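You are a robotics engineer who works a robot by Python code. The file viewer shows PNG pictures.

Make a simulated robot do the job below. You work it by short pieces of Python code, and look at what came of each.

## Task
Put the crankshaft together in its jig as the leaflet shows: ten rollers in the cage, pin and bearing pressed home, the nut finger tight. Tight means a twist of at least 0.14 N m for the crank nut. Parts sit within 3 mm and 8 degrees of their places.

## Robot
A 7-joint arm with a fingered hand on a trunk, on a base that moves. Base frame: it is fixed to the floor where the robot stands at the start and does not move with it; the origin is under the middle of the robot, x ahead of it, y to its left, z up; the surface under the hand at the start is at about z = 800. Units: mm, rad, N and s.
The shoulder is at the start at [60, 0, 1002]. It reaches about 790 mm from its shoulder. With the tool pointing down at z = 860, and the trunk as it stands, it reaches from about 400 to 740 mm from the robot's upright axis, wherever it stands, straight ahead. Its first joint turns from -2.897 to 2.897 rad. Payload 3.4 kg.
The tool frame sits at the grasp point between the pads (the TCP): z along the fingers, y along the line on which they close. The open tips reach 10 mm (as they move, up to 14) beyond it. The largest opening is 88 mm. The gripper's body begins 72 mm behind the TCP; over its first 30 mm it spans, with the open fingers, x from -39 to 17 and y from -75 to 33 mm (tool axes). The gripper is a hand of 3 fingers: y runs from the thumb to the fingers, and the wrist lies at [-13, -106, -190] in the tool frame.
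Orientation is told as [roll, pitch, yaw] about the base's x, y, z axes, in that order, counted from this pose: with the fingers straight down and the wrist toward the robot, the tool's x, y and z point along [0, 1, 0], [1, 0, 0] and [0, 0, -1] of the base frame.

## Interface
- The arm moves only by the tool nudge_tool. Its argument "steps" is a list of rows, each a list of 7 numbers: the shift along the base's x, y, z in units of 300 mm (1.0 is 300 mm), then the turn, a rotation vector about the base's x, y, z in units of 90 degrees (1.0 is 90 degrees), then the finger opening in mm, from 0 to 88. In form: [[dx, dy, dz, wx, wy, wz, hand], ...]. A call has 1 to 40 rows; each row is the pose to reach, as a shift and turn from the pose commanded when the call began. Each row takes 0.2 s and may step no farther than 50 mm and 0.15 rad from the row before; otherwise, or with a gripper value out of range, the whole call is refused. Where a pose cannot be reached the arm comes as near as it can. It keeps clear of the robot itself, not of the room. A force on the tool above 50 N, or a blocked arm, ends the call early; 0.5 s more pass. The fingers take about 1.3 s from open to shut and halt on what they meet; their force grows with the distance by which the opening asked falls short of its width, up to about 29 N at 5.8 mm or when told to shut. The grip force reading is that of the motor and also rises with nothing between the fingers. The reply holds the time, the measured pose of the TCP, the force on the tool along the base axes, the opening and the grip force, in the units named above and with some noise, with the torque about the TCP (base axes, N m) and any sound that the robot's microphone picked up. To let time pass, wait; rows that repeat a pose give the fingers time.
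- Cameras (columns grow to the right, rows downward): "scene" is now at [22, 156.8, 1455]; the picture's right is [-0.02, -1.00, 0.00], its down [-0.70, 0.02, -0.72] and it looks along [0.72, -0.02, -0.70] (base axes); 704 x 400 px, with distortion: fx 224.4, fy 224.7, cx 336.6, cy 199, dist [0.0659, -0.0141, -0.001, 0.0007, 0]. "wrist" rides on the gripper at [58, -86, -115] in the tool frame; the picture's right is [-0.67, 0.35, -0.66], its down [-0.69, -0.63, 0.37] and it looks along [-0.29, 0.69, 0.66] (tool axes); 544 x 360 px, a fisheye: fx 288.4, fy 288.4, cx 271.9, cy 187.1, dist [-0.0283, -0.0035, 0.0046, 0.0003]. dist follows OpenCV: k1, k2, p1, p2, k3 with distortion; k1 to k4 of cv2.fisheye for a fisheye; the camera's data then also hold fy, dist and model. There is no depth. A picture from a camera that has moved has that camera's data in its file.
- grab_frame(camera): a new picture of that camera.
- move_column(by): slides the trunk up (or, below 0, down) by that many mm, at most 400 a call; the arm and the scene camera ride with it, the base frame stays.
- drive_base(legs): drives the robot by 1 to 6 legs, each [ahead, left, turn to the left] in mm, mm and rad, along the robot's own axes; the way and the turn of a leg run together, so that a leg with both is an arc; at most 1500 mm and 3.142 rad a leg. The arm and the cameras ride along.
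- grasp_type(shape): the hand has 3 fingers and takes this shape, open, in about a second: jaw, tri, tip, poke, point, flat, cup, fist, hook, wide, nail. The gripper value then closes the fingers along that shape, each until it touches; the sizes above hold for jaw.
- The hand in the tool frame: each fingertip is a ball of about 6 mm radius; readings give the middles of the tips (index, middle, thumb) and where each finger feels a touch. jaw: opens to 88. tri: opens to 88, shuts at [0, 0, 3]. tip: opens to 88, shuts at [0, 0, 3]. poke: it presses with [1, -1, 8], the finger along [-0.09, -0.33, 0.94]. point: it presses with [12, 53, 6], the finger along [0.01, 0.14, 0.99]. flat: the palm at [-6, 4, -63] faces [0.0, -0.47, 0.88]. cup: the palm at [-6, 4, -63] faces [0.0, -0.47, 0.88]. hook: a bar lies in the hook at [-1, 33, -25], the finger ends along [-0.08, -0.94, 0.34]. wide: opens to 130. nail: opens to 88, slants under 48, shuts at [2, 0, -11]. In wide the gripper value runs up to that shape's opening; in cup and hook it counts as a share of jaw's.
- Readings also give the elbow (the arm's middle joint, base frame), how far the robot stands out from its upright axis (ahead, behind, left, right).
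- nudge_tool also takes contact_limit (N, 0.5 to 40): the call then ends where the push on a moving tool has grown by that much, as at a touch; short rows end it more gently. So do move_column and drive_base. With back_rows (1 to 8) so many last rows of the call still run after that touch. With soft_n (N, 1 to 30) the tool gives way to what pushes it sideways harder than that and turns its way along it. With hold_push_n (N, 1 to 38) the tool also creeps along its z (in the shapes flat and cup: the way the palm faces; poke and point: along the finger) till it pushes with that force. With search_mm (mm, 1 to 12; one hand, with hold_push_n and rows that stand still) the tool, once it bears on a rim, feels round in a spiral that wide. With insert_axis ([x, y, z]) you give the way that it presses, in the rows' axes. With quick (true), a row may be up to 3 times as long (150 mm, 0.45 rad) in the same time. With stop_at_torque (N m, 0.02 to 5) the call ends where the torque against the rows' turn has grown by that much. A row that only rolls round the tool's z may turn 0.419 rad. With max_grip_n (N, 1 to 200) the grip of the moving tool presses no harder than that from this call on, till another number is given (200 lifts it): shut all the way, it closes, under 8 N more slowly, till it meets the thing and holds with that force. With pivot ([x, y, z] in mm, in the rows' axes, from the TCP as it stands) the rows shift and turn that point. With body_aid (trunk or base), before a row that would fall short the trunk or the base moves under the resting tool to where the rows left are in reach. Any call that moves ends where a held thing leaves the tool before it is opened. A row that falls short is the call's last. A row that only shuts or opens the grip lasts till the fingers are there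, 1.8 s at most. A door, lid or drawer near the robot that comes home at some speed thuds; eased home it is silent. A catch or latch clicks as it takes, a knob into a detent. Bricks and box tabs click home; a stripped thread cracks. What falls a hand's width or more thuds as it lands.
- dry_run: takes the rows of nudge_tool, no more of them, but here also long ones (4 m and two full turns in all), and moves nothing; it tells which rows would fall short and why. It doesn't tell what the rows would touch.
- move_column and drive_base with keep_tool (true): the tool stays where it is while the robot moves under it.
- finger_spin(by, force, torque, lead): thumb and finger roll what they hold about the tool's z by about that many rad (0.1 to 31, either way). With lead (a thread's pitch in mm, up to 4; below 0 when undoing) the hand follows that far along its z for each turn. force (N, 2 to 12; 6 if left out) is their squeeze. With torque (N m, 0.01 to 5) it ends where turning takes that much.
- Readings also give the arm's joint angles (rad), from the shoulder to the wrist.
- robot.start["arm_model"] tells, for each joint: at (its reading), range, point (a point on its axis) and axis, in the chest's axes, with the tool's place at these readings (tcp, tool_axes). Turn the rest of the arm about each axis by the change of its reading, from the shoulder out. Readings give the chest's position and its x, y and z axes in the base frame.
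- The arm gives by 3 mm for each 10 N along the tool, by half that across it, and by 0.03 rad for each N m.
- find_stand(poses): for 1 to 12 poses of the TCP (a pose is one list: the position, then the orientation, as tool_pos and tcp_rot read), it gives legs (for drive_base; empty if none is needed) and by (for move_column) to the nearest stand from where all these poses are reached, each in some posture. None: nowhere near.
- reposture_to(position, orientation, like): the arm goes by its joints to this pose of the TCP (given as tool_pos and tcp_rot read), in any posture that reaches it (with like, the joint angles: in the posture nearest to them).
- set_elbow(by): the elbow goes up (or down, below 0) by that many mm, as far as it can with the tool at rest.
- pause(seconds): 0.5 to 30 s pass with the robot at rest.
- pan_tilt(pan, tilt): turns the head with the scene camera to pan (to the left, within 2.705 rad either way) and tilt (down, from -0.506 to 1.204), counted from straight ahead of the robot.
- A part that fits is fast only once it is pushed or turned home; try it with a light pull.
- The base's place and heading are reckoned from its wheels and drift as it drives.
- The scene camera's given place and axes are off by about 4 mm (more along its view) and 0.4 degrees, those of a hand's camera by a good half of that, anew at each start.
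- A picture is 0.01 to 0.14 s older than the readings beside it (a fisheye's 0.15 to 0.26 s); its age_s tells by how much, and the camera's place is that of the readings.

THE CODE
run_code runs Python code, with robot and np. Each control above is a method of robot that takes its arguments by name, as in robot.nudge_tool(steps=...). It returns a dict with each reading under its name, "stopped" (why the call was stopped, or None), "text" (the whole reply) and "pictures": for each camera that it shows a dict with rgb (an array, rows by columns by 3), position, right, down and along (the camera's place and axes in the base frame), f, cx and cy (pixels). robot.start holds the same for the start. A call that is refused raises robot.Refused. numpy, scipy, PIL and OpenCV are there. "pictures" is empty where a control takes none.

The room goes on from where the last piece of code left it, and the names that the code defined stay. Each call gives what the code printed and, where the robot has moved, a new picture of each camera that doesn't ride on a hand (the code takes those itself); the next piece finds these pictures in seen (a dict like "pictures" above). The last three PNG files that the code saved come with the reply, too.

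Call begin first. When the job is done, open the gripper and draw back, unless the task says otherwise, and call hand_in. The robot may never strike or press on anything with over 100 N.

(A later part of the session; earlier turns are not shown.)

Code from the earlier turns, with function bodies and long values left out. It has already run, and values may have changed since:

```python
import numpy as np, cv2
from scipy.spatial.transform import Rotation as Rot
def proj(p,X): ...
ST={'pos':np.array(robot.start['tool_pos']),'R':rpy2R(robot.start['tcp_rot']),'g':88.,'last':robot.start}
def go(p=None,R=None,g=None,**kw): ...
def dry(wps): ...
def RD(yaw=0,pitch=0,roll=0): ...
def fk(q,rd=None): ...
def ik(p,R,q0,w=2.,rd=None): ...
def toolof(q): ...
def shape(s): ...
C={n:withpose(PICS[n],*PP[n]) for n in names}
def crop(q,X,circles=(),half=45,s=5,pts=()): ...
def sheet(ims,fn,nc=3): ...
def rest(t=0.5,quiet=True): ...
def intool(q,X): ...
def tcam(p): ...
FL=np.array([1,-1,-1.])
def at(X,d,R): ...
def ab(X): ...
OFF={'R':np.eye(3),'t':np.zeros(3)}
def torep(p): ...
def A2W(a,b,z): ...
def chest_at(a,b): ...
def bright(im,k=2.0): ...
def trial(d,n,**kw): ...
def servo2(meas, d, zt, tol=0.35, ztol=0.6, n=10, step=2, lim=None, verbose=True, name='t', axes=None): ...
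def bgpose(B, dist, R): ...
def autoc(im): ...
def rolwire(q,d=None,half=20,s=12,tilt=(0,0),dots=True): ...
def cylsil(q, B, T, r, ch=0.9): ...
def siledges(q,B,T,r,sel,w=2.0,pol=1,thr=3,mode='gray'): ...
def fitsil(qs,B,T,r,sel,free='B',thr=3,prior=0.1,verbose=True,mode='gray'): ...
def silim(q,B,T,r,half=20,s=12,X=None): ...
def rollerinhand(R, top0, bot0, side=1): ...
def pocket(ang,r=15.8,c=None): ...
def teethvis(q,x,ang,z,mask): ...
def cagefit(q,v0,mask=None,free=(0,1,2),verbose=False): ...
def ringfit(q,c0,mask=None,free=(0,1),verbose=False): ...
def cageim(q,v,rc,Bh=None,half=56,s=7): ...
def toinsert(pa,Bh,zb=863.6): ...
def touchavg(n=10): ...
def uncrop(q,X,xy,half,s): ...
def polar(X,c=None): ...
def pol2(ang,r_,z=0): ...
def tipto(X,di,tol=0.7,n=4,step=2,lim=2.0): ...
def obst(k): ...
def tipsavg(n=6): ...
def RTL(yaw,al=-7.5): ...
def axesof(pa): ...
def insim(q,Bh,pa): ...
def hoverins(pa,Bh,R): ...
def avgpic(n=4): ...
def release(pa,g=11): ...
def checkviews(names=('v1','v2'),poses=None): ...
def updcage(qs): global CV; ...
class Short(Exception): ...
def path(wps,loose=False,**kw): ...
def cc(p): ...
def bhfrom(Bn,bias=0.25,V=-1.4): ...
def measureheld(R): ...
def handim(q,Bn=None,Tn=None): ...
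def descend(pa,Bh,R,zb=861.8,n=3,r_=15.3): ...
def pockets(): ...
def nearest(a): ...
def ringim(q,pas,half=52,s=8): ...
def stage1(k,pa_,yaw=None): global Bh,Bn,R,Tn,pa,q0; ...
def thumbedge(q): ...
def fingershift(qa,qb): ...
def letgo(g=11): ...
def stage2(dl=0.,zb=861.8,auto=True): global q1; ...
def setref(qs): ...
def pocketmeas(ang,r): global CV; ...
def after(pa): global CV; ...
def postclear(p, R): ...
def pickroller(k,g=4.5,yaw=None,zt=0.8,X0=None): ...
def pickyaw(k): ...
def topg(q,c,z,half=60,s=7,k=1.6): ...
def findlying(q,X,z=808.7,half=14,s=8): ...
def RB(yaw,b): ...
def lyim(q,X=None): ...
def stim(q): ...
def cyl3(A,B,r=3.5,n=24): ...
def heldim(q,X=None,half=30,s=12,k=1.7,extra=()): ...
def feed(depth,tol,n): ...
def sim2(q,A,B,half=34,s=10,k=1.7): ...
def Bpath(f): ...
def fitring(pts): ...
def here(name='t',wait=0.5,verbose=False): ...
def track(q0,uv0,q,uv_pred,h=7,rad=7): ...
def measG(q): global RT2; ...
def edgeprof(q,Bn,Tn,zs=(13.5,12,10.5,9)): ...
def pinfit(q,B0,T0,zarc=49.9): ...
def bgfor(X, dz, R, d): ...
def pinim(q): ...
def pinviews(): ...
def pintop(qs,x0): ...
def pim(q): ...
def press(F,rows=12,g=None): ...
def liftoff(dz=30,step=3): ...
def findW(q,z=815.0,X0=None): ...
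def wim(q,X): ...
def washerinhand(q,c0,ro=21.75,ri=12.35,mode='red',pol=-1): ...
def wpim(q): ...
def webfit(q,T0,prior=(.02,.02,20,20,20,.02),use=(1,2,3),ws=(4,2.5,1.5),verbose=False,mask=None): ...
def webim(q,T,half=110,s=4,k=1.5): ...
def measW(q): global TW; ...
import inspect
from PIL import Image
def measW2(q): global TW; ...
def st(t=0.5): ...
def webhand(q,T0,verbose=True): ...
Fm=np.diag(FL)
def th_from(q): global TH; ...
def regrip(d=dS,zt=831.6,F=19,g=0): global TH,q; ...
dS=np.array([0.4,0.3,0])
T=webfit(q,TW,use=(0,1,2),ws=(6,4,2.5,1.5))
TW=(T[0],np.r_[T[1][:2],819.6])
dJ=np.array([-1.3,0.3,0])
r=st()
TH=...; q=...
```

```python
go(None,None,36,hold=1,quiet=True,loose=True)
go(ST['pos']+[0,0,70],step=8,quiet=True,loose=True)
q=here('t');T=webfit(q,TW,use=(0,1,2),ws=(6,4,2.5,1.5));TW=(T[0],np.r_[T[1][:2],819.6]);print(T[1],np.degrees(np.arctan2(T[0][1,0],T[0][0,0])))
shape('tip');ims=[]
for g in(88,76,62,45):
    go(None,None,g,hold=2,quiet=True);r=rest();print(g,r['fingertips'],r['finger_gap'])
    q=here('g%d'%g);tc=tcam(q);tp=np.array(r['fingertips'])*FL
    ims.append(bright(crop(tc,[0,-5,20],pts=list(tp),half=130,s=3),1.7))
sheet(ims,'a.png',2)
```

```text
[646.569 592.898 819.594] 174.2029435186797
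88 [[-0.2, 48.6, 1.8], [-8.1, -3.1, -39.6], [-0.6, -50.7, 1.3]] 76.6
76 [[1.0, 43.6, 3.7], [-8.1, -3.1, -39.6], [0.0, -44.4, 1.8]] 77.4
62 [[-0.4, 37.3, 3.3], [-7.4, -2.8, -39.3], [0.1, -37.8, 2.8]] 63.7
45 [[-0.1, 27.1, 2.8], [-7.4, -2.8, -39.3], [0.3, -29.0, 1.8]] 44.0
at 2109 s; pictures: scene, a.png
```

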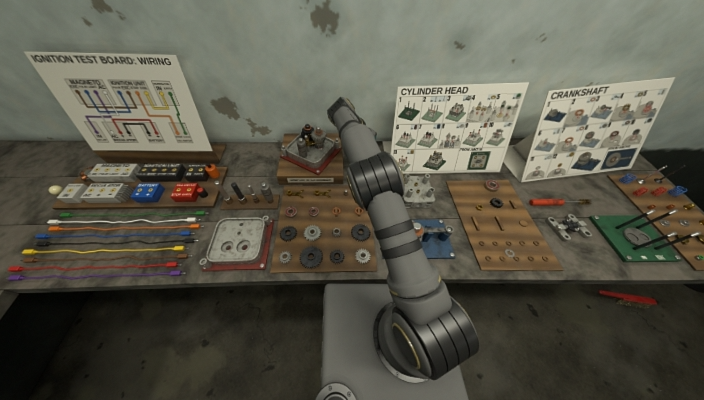

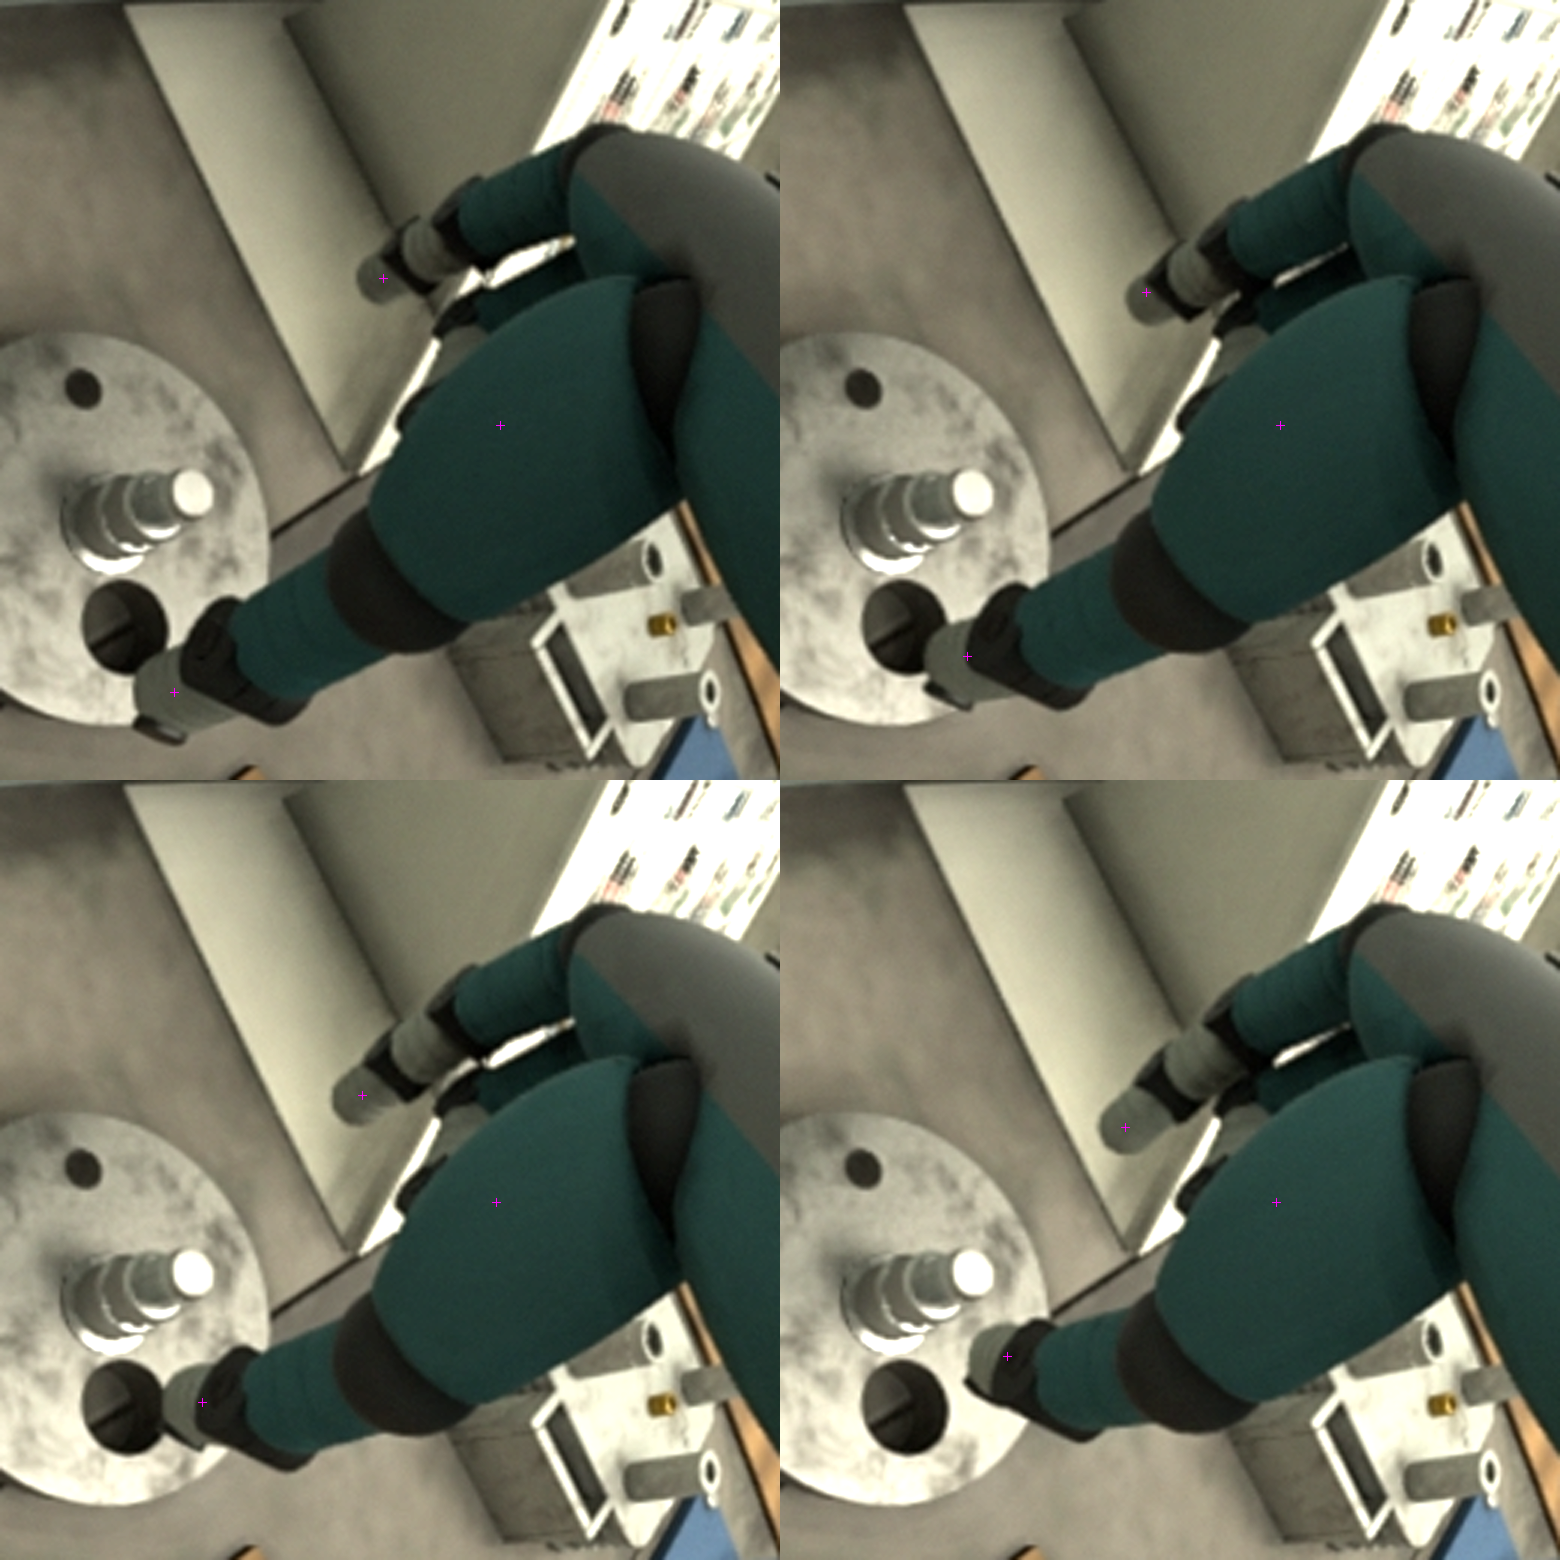

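```python
ims=[]
for g,tipT,tipI in((62,[0.1,-37.8,2.5],[-0.4,37.3,3.0]),(88,[-0.6,-50.7,1.3],[-0.2,48.6,1.8])):
    tc=tcam(C['g%d'%g])
    for tip,sg in((tipT,-1),(tipI,1)):
        pts=[np.array(tip)*FL]
        for a in(-20,0,20):   # + = slanting inward
            for L in(10,20):pts.append((np.array(tip)+L*np.array([0,sg*np.sin(np.radians(a)),-np.cos(np.radians(a))]))*FL)
        print(g,sg,(proj(tc,np.array(pts))-proj(tc,pts[0])).round(0).tolist())
        ims.append(bright(crop(tc,pts[3],pts=pts,half=45,s=8),1.9))
sheet(ims,'a.png',2)
```

```text
62 -1 [[0.0, 0.0], [14.0, -8.0], [30.0, -16.0], [12.0, -2.0], [26.0, -4.0], [8.0, 5.0], [17.0, 10.0]]
62 1 [[0.0, 0.0], [9.0, -2.0], [18.0, -4.0], [11.0, -6.0], [23.0, -12.0], [12.0, -9.0], [25.0, -18.0]]
88 -1 [[0.0, 0.0], [14.0, -7.0], [30.0, -14.0], [12.0, 0.0], [26.0, -0.0], [8.0, 7.0], [17.0, 14.0]]
88 1 [[0.0, 0.0], [9.0, -2.0], [18.0, -5.0], [11.0, -6.0], [23.0, -13.0], [12.0, -9.0], [24.0, -18.0]]
at 2109 s; pictures: a.png
```

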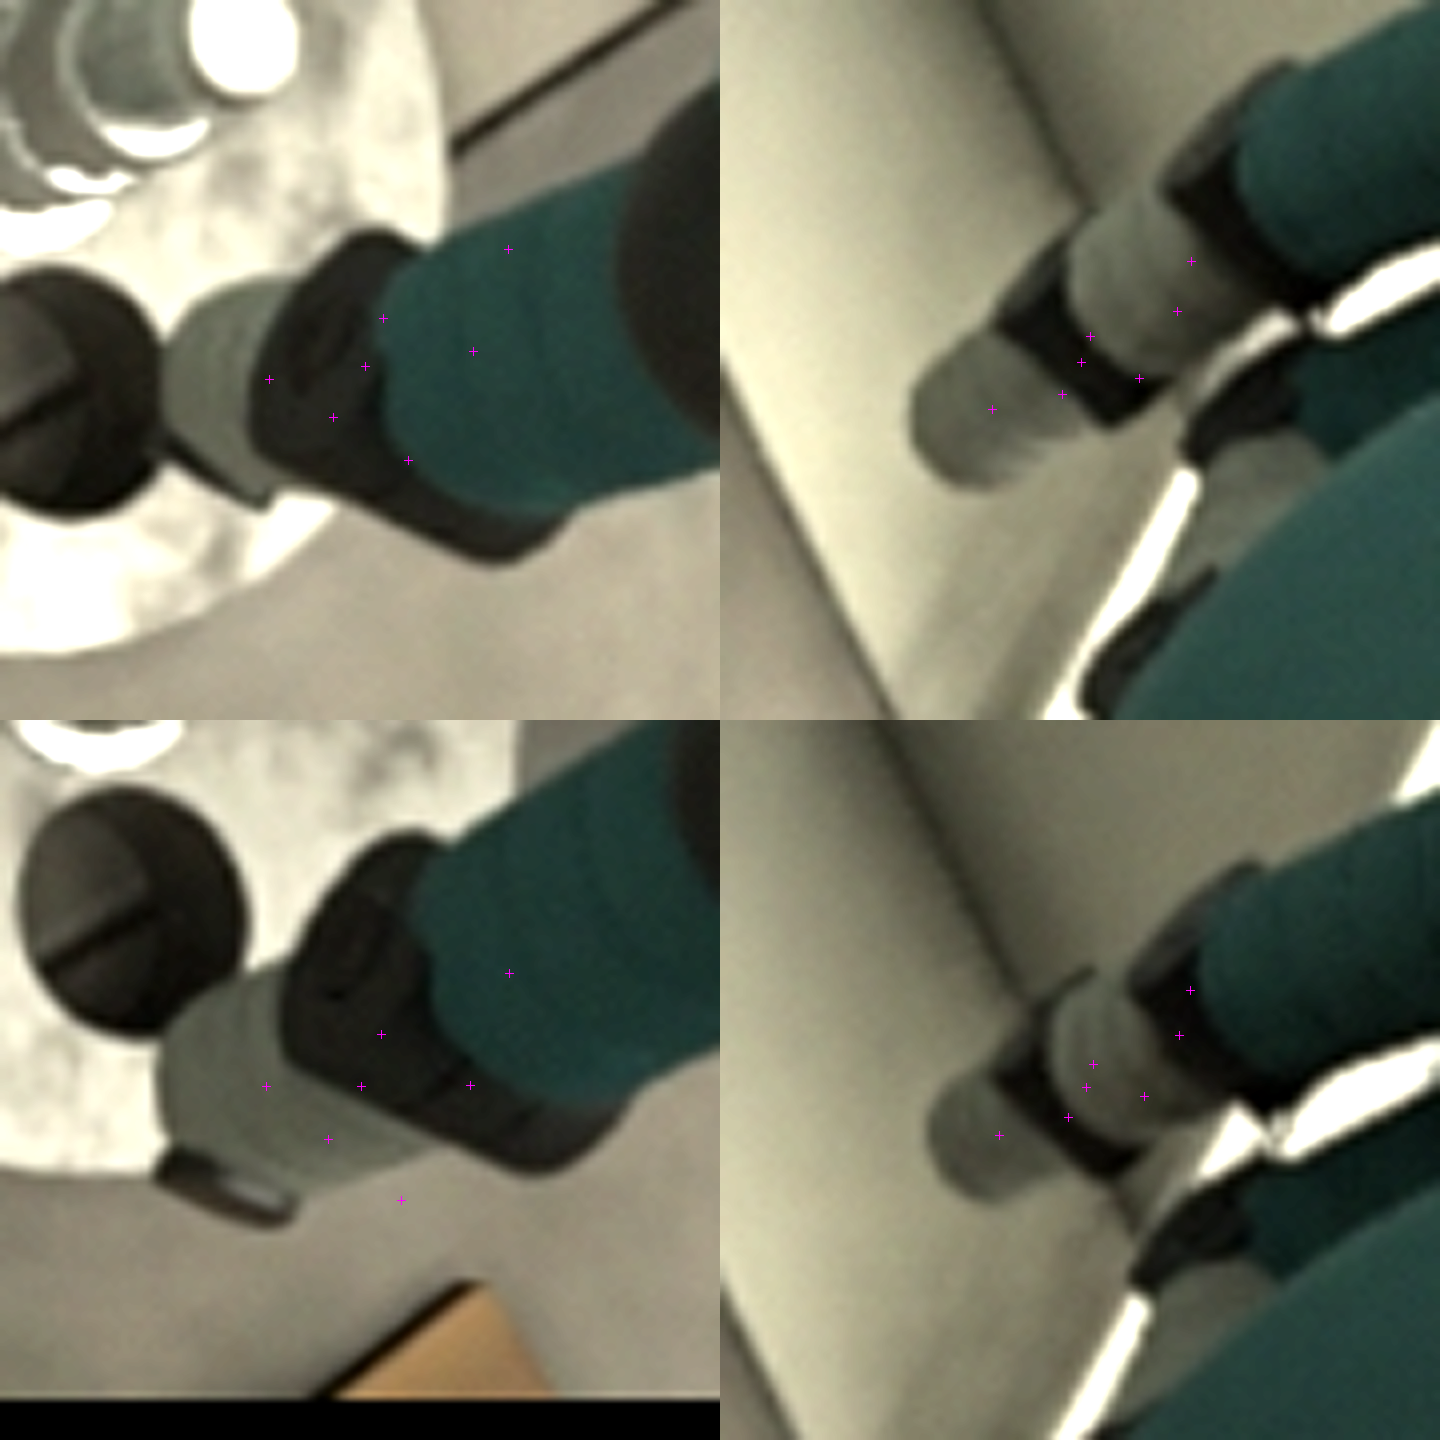

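```python
def leanM(gam,beta):
    g,b=np.radians([gam,beta]);u=np.array([np.sin(g)*np.cos(b),np.sin(b),-np.cos(g)*np.cos(b)])
    ey=np.array([0,1.,0])-u[1]*u;ey/=np.linalg.norm(ey);ez=-u;ex=np.cross(ey,ez);return np.c_[ex,ey,ez]
MG=leanM(22,10.1);RG=lambda yaw:RD(yaw)@MG.T
dG=np.array([0,35.5,3.0])-14.3*MG[:,1]+8.5*MG[:,2];print(dG)
R1=RG(-40);p1=at(TW[1],dG,R1);print(p1,'wrist',p1+R1@[-13,-106,-190],'cam',p1+R1@[58,-86,-115],ab(p1+R1@[58,-86,-115]))
go(None,None,72,hold=1,quiet=True)
dry([(p1+[0,0,70],R1,72),(p1,R1,72)])
go(p1+[0,0,70],R1,72,step=10,astep=0.06,quiet=True)
q=here('t');T=webfit(q,TW,use=(0,1,2),ws=(6,4,2.5,1.5));TW=(T[0],np.r_[T[1][:2],819.6]);print(T[1],np.degrees(np.arctan2(T[0][1,0],T[0][0,0])),ST['last']['joint angles'])
sheet([webim(q,TW,s=3,half=130)],'a.png',1);Image.fromarray(bright(q['rgb'],1.4)).resize((1088,720),Image.LANCZOS).save('b.png')
```

```text
[-2.195 19.931  8.434]
[629.654 605.624 824.613] wrist [473.202 628.256 974.665] cam [554.428 682.71  935.896] [690.005 545.323 935.896]
every row is in reach
fingertips at the last pose, as now bent (base frame): [[661.0, 587.0, 829.0], [608.0, 601.0, 856.0], [597.0, 640.0, 815.0]]
[646.284 591.938 819.602] 174.58668419328424 [-0.84, 0.735, -0.684, 1.688, -0.805, 0.361, 2.138]
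at 2113 s; pictures: scene, a.png, b.png
```

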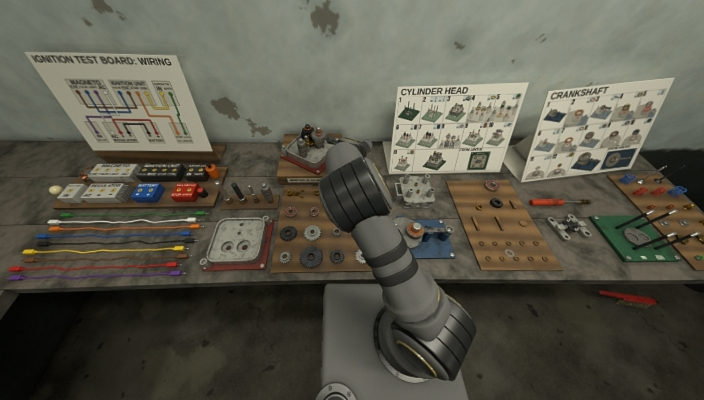

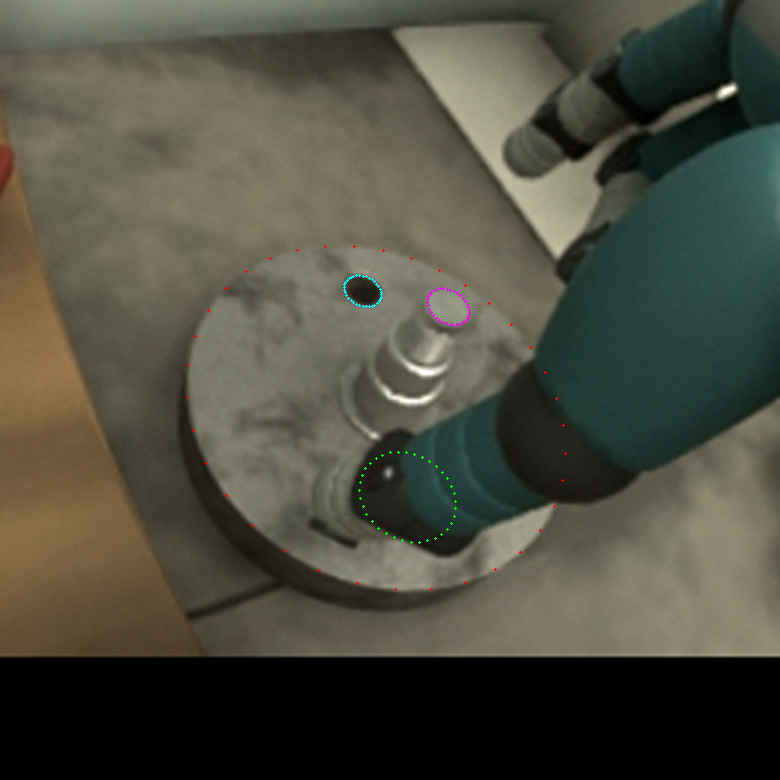

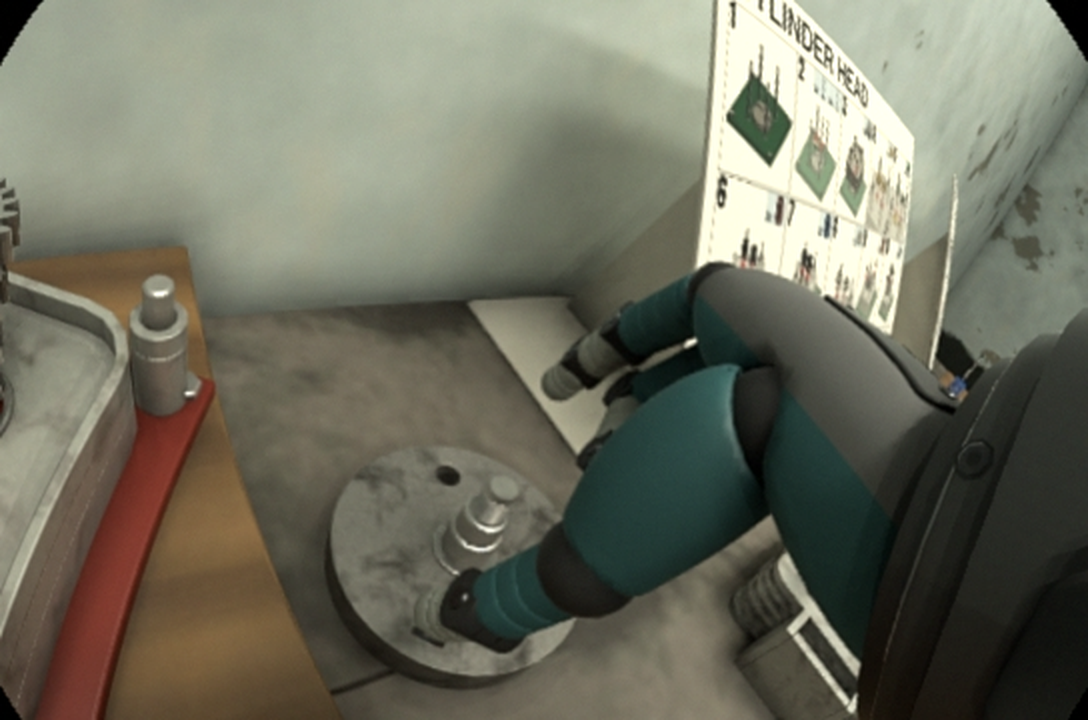

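```python
def measW3(q):
    global TW
    T=webfit(q,TW,use=(0,1,2,3),ws=(3,2,1.5));TW=(T[0],np.r_[T[1][:2],819.6]);return T[1]
zG=at([0,0,819.6],dG,R1)[2];ims=[]
q,X,e,ok=servo2(measW3,dG,zG+38,tol=1.0,ztol=2,n=3,step=6,lim=3)
q,X,e,ok=servo2(measW3,dG,zG+10,tol=1.0,ztol=1.5,n=3,step=3,lim=2);ims.append(webim(q,TW,s=3,half=130))
if ok:
    q,X,e,ok=servo2(measW3,dG,zG,tol=0.6,ztol=0.6,n=6,step=2,lim=2)
ims.append(webim(q,TW,s=3,half=130));sheet(ims,'a.png',2);st();print(intool(q,X),ST['last']['joint angles'])
```

```text
err [ -0.2   -2.46 -30.75];  err [-0.54  0.22  0.61]; ok
  err [ -0.61   0.25 -27.39];  err [-0.59  0.01 -0.4 ]; ok
  err [ -0.61   0.02 -10.4 ];  err [ 0.59 -0.1  -1.82];  err [-0.98 -0.63  0.95];  err [ 0.73 -0.48 -1.36];  err [0.03 0.51 0.47]; ok
F [0.04, 0.02, 0.0] tq [-0.02, 0.03, -0.02] gap 70.7 grip 0.0 [[0.7, 40.9, 2.7], [-7.4, -2.8, -39.3], [-0.5, -43.3, 2.3]] None
[-1.653 19.702  8.178] [-0.899, 0.97, -0.771, 1.677, -0.789, 0.216, 2.313]
at 2126 s; pictures: scene, a.png
```

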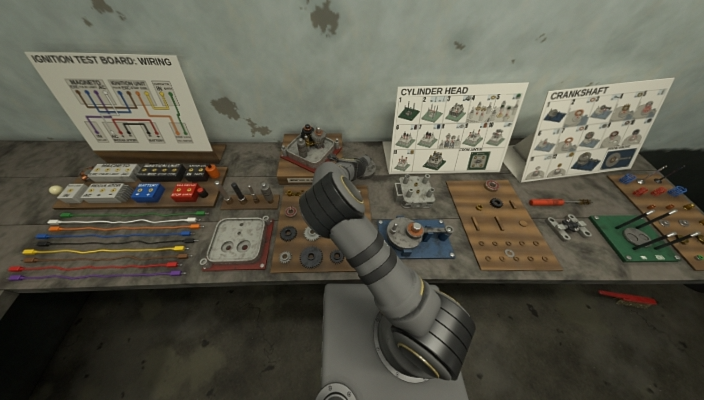

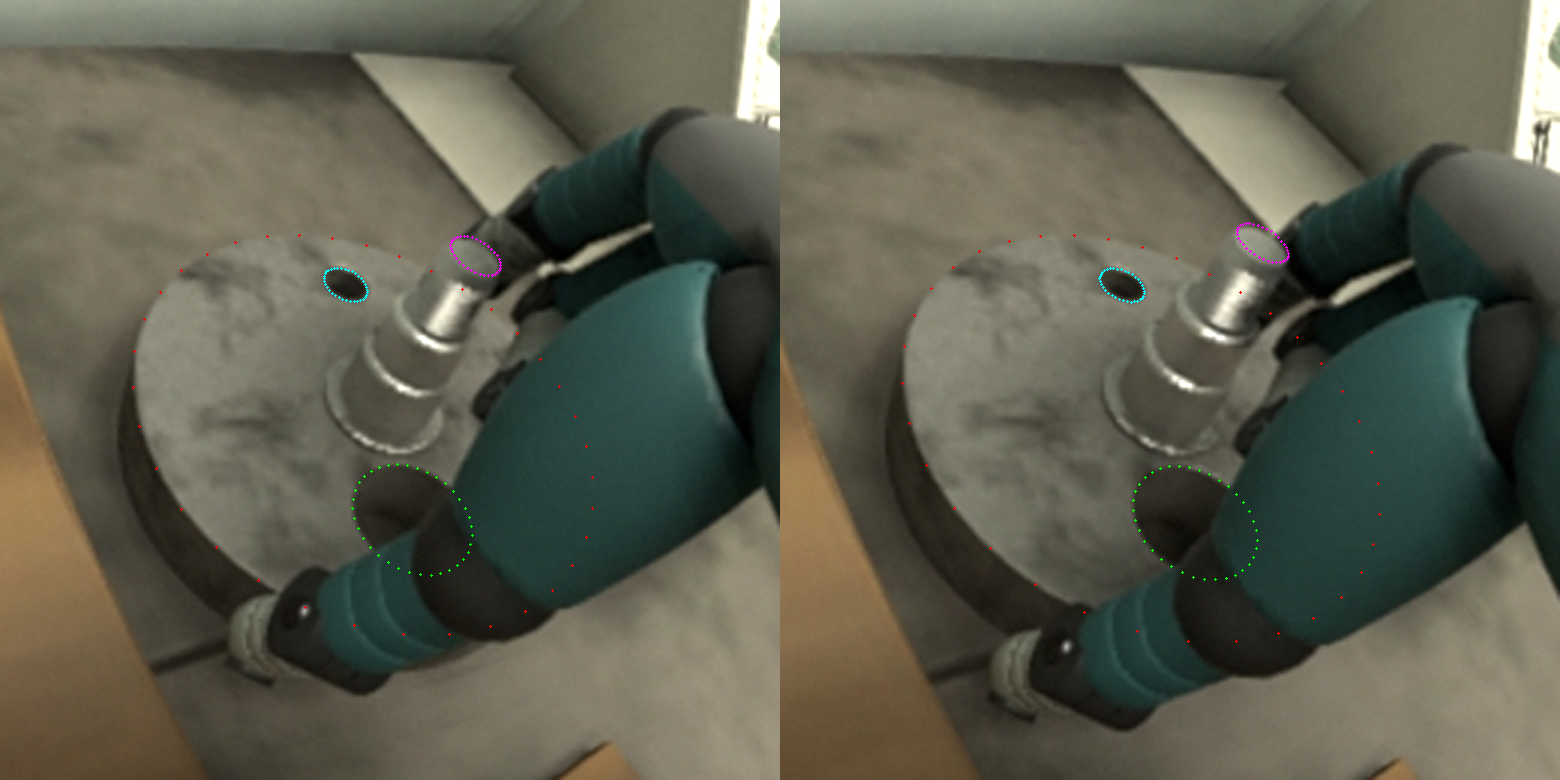

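```python
def contacts(r,T):
    # touch points and tips in a level frame at the web's top centre (x across, y along the pinch, z up)
    for nm,arr in(('tips',r['fingertips']),('touch',r.get('touch') or [])):
        o=[]
        for p in arr:
            if p is None:o.append(None);continue
            v=MG.T@(np.array(p)-T[1]*FL);o.append([round(float(v[0]),1),round(float(v[1]),1),round(float(-v[2]),1)])
        print('  ',nm,o)
def webhandG(q,T0,verbose=True):
    T=webfit(tcam(q),T0,prior=(.02,.02,.02,.02,.02,.02),use=(0,1,2,3),ws=(5,4,2.5,1.5))
    if verbose:
        t,Rm=toolof(q);Rw=Rm@Fm@T[0];c=t+Rm@(T[1]*FL)
        print('web rel',(MG.T@(T[1]*FL-dG)).round(2),'| world',c.round(1),'tilt deg',np.degrees(Rw[:2,2]).round(2),'yaw',np.degrees(np.arctan2(Rw[1,0],Rw[0,0])).round(2))
    return T
go(None,None,50,hold=3,max_grip_n=8,quiet=True);r=st();q=here('t');TH=webhandG(q,th_from(q));contacts(r,TH)
sheet([webim(tcam(q),TH,s=3,half=130)],'a.png',1)
```

```text
F [1.05, -1.09, 0.14] tq [0.07, 0.06, -0.02] gap 58.9 grip 8.2 [[-0.4, 35.4, 3.2], [-6.6, -3.9, -49.1], [0.4, -35.9, 2.9]] [[-0.1, 32.0, 1.0], None, [-0.5, -31.5, 4.2]]
web rel [0.6  0.5  0.51] | world [647.4 591.4 818.8] tilt deg [-0.55  0.28] yaw 174.61
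   tips [[-0.9, 13.8, 8.7], [-26.2, -33.0, 47.2], [-0.3, -56.5, -3.3]]
   touch [[-1.4, 10.0, 10.2], None, [-0.6, -51.9, -4.0]]
at 2128 s; pictures: scene, a.png
```

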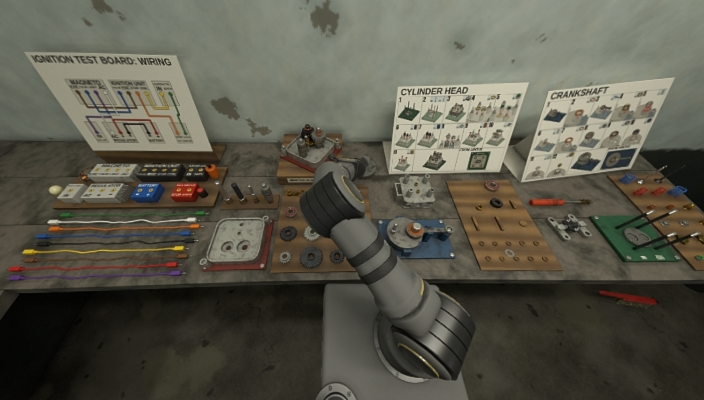

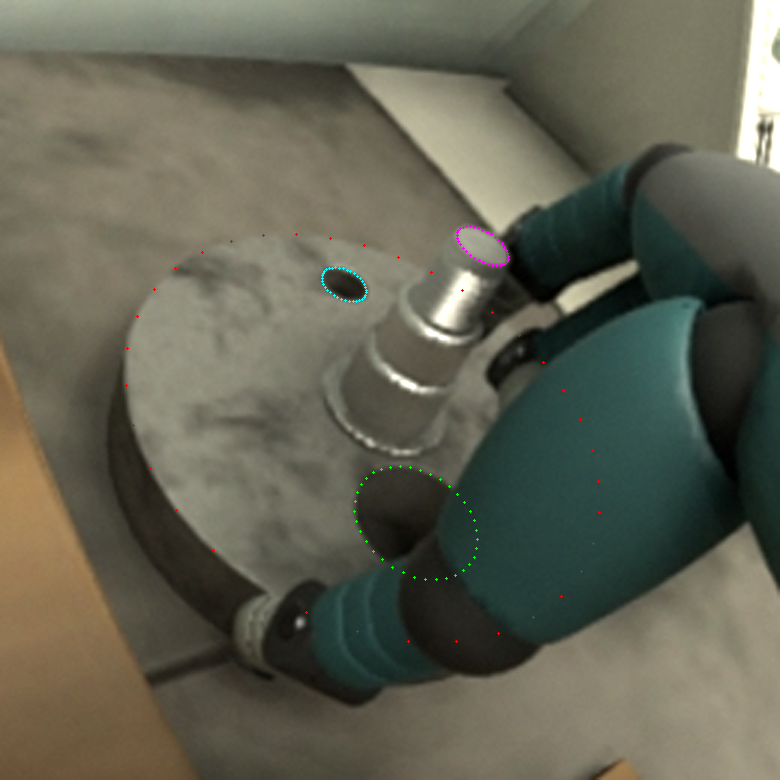

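```python
go(None,None,45,hold=3,max_grip_n=200,quiet=True)
for i in range(3):r=st(0.7)
q=here('t');TH=webhandG(q,TH);contacts(r,TH)
```

```text
F [0.19, -0.2, 0.24] tq [0.02, 0.11, 0.21] gap 49.1 grip 23.1 [[1.2, 33.9, 2.9], [-6.5, -1.9, -49.5], [0.0, -34.2, 2.9]] [[0.7, 32.2, 2.9], None, [-0.1, -31.5, 3.3]]
F [1.37, 1.85, -0.01] tq [-0.05, 0.0, 0.17] gap 49.6 grip 23.3 [[-2.0, 33.8, 3.0], [-6.5, -1.9, -49.5], [1.9, -34.1, 3.1]] [[-1.0, 31.5, 3.3], None, [0.6, -30.9, 3.3]]
F [0.68, 1.39, 0.19] tq [0.05, 0.06, -0.08] gap 51.0 grip 28.9 [[0.4, 33.1, 2.2], [-6.5, -1.9, -49.5], [1.9, -34.1, 3.1]] [[0.8, 31.7, 4.1], None, [1.7, -31.4, 3.5]]
web rel [0.39 0.41 0.44] | world [647.1 592.  818.4] tilt deg [-0.68  0.27] yaw 173.18
   tips [[-0.3, 11.4, 9.4], [-26.1, -31.0, 47.9], [1.4, -54.7, -2.7]]
   touch [[0.8, 10.3, 7.6], None, [1.4, -52.0, -2.6]]
at 2132 s; pictures: scene
```

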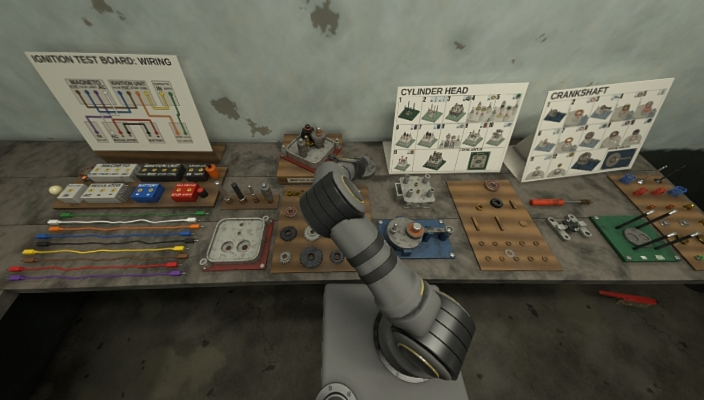

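```python
go(None,None,20,hold=2,quiet=True);r=st(1.0);q=here('t');TH=webhandG(q,TH);contacts(r,TH)
if r['grip_force']>27:
    r=go(ST['pos']+[0,0,10],step=0.4,quiet=True,loose=True)
    for i in range(3):
        r2=st(1.0);q=here('t');TH=webhandG(q,TH);contacts(r2,TH)
        if r['stopped']:break
sheet([webim(tcam(q),TH,s=3,half=130)],'a.png',1)
```

```text
F [1.54, 1.49, 0.06] tq [-0.03, 0.01, 0.22] gap 48.8 grip 28.7 [[-0.9, 32.7, 3.2], [-6.5, -1.9, -49.5], [1.6, -34.0, 3.0]] [[-0.8, 31.2, 3.1], None, [2.2, -30.7, 3.0]]
web rel [0.75 0.18 0.55] | world [646.4 592.7 819.1] tilt deg [-0.72  0.1 ] yaw 173.24
   tips [[-1.5, 11.5, 8.0], [-26.4, -30.8, 48.0], [0.7, -54.4, -2.5]]
   touch [[-1.5, 10.0, 7.9], None, [1.3, -51.2, -1.7]]
F [-0.08, -0.25, -12.88] tq [0.17, 0.23, 0.02] gap 48.3 grip 28.7 [[-2.5, 33.5, 2.7], [-6.5, -1.9, -49.5], [-2.2, -35.2, 3.2]] [[-2.0, 30.6, 3.2], None, [-2.6, -32.3, 3.1]]
web rel [-1.68 -0.15  2.71] | world [644.8 590.3 821.1] tilt deg [1.6  1.88] yaw 174.01
   tips [[-0.7, 12.6, 10.2], [-24.0, -30.5, 50.2], [-0.3, -55.0, -2.2]]
   touch [[-0.1, 9.8, 9.4], None, [-0.7, -52.1, -1.7]]
F [0.16, -0.06, -12.6] tq [0.21, 0.21, 0.0] gap 48.3 grip 28.7 [[-2.5, 33.5, 2.7], [-6.5, -1.9, -49.5], [-2.2, -35.2, 3.2]] [[-1.7, 31.0, 3.3], None, [-1.7, -32.4, 3.1]]
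web rel [-1.71 -0.16  2.69] | world [644.7 590.3 821.1] tilt deg [1.62 1.92] yaw 174.08
   tips [[-0.7, 12.6, 10.2], [-24.0, -30.5, 50.2], [-0.3, -55.0, -2.2]]
   touch [[0.2, 10.2, 9.5], None, [0.2, -52.3, -1.4]]
F [0.04, -0.15, -12.67] tq [0.2, 0.21, -0.02] gap 48.3 grip 29.1 [[-2.5, 33.5, 2.7], [-6.5, -1.9, -49.5], [-2.2, -35.2, 3.2]] [[-1.4, 30.4, 2.4], None, [-2.2, -31.7, 3.1]]
web rel [-1.68 -0.18  2.69] | world [644.8 590.3 821.1] tilt deg [1.59 1.84] yaw 174.03
   tips [[-0.8, 12.6, 10.2], [-24.0, -30.4, 50.2], [-0.3, -54.9, -2.2]]
   touch [[0.2, 9.5, 10.3], None, [-0.3, -51.5, -1.5]]
at 2144 s; pictures: scene, a.png
```

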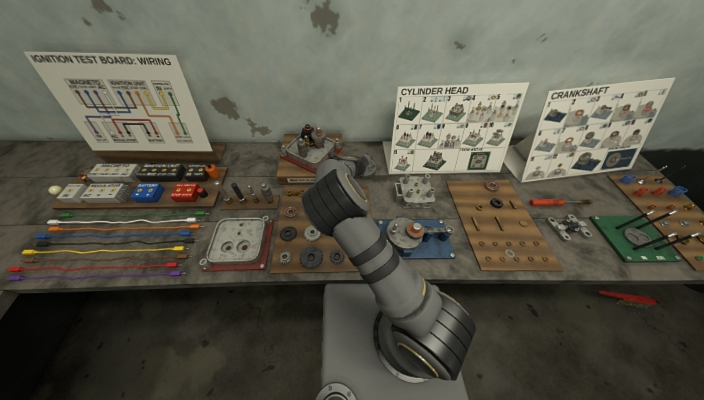

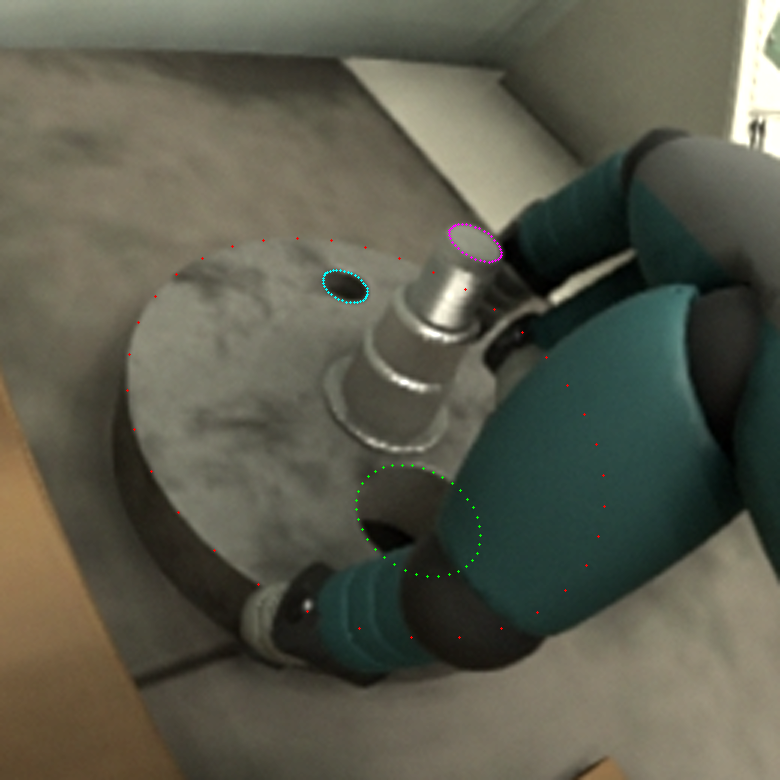

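```python
r=go(ST['pos']+[0,0,5],step=0.5,quiet=True,loose=True);print(r['tool_pos'],ST['pos'])
for i in range(3):
    r2=st(1.5);q=here('t');TH=webhandG(q,TH);contacts(r2,TH)
    if r['stopped']:break
sheet([webim(tcam(q),TH,s=3,half=130)],'a.png',1)
```

```text
[627.3, 608.3, 839.3] [628.542 602.734 839.584]
F [-0.07, 0.05, -12.95] tq [0.22, 0.25, 0.02] gap 48.3 grip 28.9 [[-2.5, 33.5, 2.7], [-6.5, -1.9, -49.5], [-2.2, -35.2, 3.2]] [[-2.0, 31.9, 2.8], None, [-2.0, -31.8, 2.6]]
web rel [-1.88 -0.09  2.85] | world [643.8 589.8 831.7] tilt deg [2.05 3.3 ] yaw 173.99
   tips [[-0.5, 12.5, 10.4], [-23.8, -30.5, 50.3], [-0.1, -55.0, -2.0]]
   touch [[-0.0, 10.9, 10.2], None, [-0.1, -51.8, -0.8]]
F [-0.15, -0.02, -12.65] tq [0.17, 0.17, 0.0] gap 48.3 grip 29.2 [[-2.5, 33.5, 2.7], [-6.5, -1.9, -49.5], [-2.2, -35.2, 3.2]] [[-2.3, 31.0, 2.7], None, [-2.1, -32.0, 2.9]]
web rel [-1.9  -0.13  2.83] | world [643.7 589.8 831.7] tilt deg [2.04 3.29] yaw 173.98
   tips [[-0.5, 12.6, 10.3], [-23.8, -30.5, 50.3], [-0.1, -55.0, -2.1]]
   touch [[-0.3, 10.1, 10.0], None, [-0.1, -51.9, -1.2]]
F [0.08, 0.04, -12.83] tq [0.18, 0.24, 0.02] gap 48.3 grip 28.9 [[-2.5, 33.5, 2.7], [-6.5, -1.9, -49.5], [-2.2, -35.2, 3.2]] [[-2.4, 31.3, 2.6], None, [-1.8, -32.4, 3.8]]
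web rel [-1.91 -0.06  2.87] | world [643.8 589.8 831.6] tilt deg [2.02 3.36] yaw 174.02
   tips [[-0.5, 12.5, 10.4], [-23.8, -30.6, 50.3], [-0.1, -55.1, -2.0]]
   touch [[-0.5, 10.3, 10.1], None, [0.5, -52.2, -1.9]]
at 2153 s; pictures: scene, a.png
```

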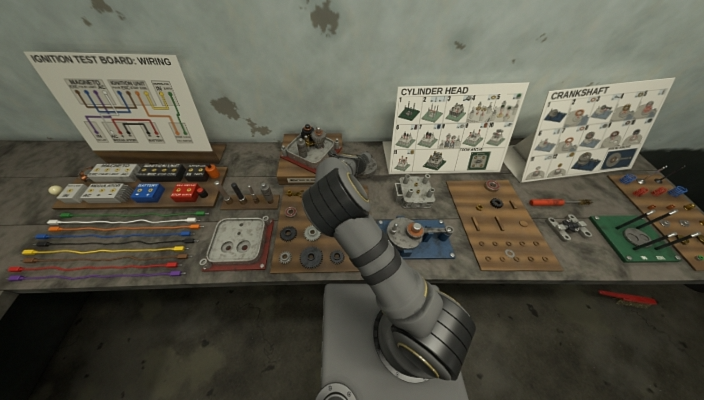

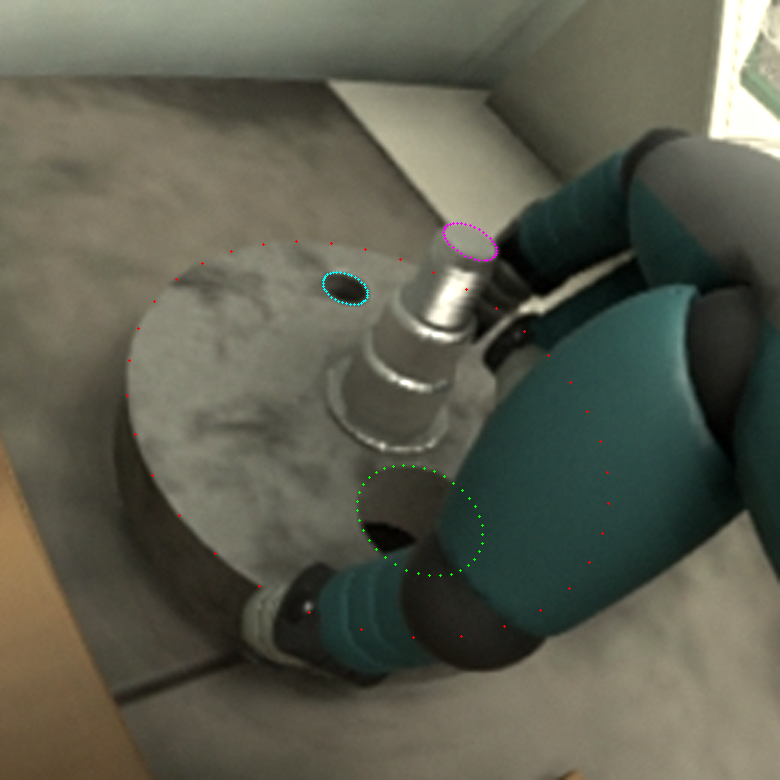

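```python
p=ST['pos'].copy()
for nm,wps,step in(('horiz x',[p+[-12,0,0],p+[6,0,0],p],6),('horiz y',[p+[0,-10,0],p+[0,4,0],p],6),('vert',[p+[0,0,8],p,p+[0,0,8],p],8)):
    r=path([(w,None,None) for w in wps],step=step,quiet=True,loose=True);print(nm);r2=st(1.0);q=here('t');TH=webhandG(q,TH);contacts(r2,TH)
    if r['stopped']:break
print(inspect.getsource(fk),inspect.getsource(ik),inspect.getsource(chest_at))
print([(j['range']) for j in robot.start['arm_model']['joints']] if 'joints' in robot.start['arm_model'] else robot.start['arm_model'])
```

```text
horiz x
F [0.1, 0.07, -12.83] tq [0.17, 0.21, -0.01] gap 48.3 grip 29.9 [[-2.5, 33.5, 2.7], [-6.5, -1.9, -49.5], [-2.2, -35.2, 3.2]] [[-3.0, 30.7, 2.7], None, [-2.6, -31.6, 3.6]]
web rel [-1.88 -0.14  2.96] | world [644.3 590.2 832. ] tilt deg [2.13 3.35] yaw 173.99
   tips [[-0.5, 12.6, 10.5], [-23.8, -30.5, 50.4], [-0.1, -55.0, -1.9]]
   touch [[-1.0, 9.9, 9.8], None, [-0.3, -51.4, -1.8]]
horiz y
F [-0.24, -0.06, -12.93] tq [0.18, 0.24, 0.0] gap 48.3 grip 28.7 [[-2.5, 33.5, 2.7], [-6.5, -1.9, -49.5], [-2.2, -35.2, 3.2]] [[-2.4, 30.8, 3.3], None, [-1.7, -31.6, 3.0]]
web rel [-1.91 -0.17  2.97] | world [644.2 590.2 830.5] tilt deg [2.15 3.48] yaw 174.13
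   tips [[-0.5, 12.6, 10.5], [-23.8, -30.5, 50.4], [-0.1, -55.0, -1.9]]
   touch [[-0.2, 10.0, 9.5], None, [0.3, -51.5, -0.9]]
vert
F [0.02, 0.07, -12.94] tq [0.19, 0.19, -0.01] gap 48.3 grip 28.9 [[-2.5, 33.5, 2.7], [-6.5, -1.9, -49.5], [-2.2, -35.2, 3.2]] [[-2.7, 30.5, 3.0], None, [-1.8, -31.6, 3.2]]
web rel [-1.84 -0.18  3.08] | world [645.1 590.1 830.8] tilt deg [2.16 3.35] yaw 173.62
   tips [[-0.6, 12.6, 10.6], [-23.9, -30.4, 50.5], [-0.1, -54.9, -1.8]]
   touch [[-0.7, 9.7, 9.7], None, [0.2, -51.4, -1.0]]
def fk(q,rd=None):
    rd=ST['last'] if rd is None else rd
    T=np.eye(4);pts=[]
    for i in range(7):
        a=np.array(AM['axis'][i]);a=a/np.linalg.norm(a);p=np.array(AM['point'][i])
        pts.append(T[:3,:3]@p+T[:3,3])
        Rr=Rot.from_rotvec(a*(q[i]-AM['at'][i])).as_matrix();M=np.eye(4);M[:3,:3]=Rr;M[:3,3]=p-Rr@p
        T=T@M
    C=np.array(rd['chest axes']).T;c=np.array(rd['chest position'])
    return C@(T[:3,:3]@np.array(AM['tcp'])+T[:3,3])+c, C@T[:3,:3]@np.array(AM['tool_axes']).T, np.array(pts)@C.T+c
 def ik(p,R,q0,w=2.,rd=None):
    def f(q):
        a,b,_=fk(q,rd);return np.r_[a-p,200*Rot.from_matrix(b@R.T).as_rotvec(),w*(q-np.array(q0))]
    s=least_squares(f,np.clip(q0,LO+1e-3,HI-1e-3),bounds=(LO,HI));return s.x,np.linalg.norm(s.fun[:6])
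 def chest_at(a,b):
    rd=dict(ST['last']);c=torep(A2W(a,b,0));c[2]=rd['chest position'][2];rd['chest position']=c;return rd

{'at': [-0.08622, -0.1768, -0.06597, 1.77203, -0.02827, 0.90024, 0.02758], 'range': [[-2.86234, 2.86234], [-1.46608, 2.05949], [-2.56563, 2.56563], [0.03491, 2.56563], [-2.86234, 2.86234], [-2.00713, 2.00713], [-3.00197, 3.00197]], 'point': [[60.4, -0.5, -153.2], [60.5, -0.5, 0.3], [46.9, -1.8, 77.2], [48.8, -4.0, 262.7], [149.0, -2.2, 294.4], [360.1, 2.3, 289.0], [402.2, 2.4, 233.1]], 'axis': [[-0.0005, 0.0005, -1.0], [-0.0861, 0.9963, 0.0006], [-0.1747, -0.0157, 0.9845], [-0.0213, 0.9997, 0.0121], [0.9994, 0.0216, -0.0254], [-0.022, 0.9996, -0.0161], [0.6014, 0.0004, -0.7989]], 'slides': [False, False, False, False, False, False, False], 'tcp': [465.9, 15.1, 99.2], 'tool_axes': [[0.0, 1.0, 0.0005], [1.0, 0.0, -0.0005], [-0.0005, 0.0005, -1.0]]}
at 2162 s; pictures: scene
```

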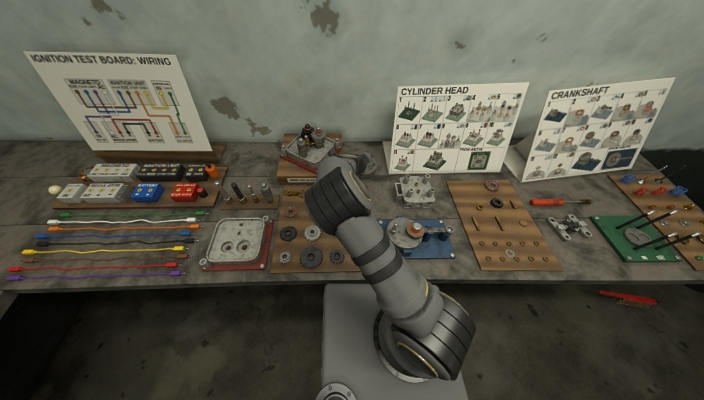

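```python
def wp(c,yaw,M=None,d=None):
    R=RD(yaw)@(MG if M is None else M).T;return (at(c,dG if d is None else d,R),R,None)
JW=np.array([374.4,424.1,0])
way=[wp([644,590,945],-40),wp(A2W(680,420,950),-25),wp(A2W(580,380,955),10),wp(A2W(500,345,955),45),wp(JW+[0,0,950],69),wp(JW+[0,0,905],69)]
r=dry(way)
def simway(way,q0,rd=None,n=8):
    p0,R0=ST['pos'],ST['R'];qq=np.array(q0)
    for (p,R,g) in way:
        rv=Rot.from_matrix(R@R0.T).as_rotvec();mx=0
        for i in range(1,n+1):
            q1,e=ik(torep(p0+(p-p0)*i/n),OFF['R'].T@Rot.from_rotvec(rv*i/n).as_matrix()@R0,qq,rd=rd);mx=max(mx,np.abs(q1-qq).max());qq=q1
        print(qq.round(2),round(e,2),'max dq',round(mx,2));p0,R0=p,R
simway(way,ST['last']['joint angles'])
```

```text
every row is in reach
fingertips at the last pose, as now bent (base frame): [[379.0, 441.0, 912.0], [387.0, 392.0, 951.0], [355.0, 378.0, 900.0]]
[-0.8   0.56 -0.63  1.69 -0.78  0.47  1.99] 0.0 max dq 0.05
[-1.17  0.24 -1.02  2.16 -1.36  0.19  2.28] 0.04 max dq 0.12
[-0.98 -0.49 -1.19  2.47 -2.56 -0.14  2.39] 0.0 max dq 0.3
[-1.   -0.69 -1.5   2.28 -2.86 -0.83  1.98] 0.0 max dq 0.09
[-1.24 -0.6  -1.78  2.1  -2.86 -1.23  1.63] 0.0 max dq 0.05
[-1.39 -0.63 -1.98  2.13 -2.86 -1.13  1.53] 0.0 max dq 0.03
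at 2162 s; pictures: scene
```

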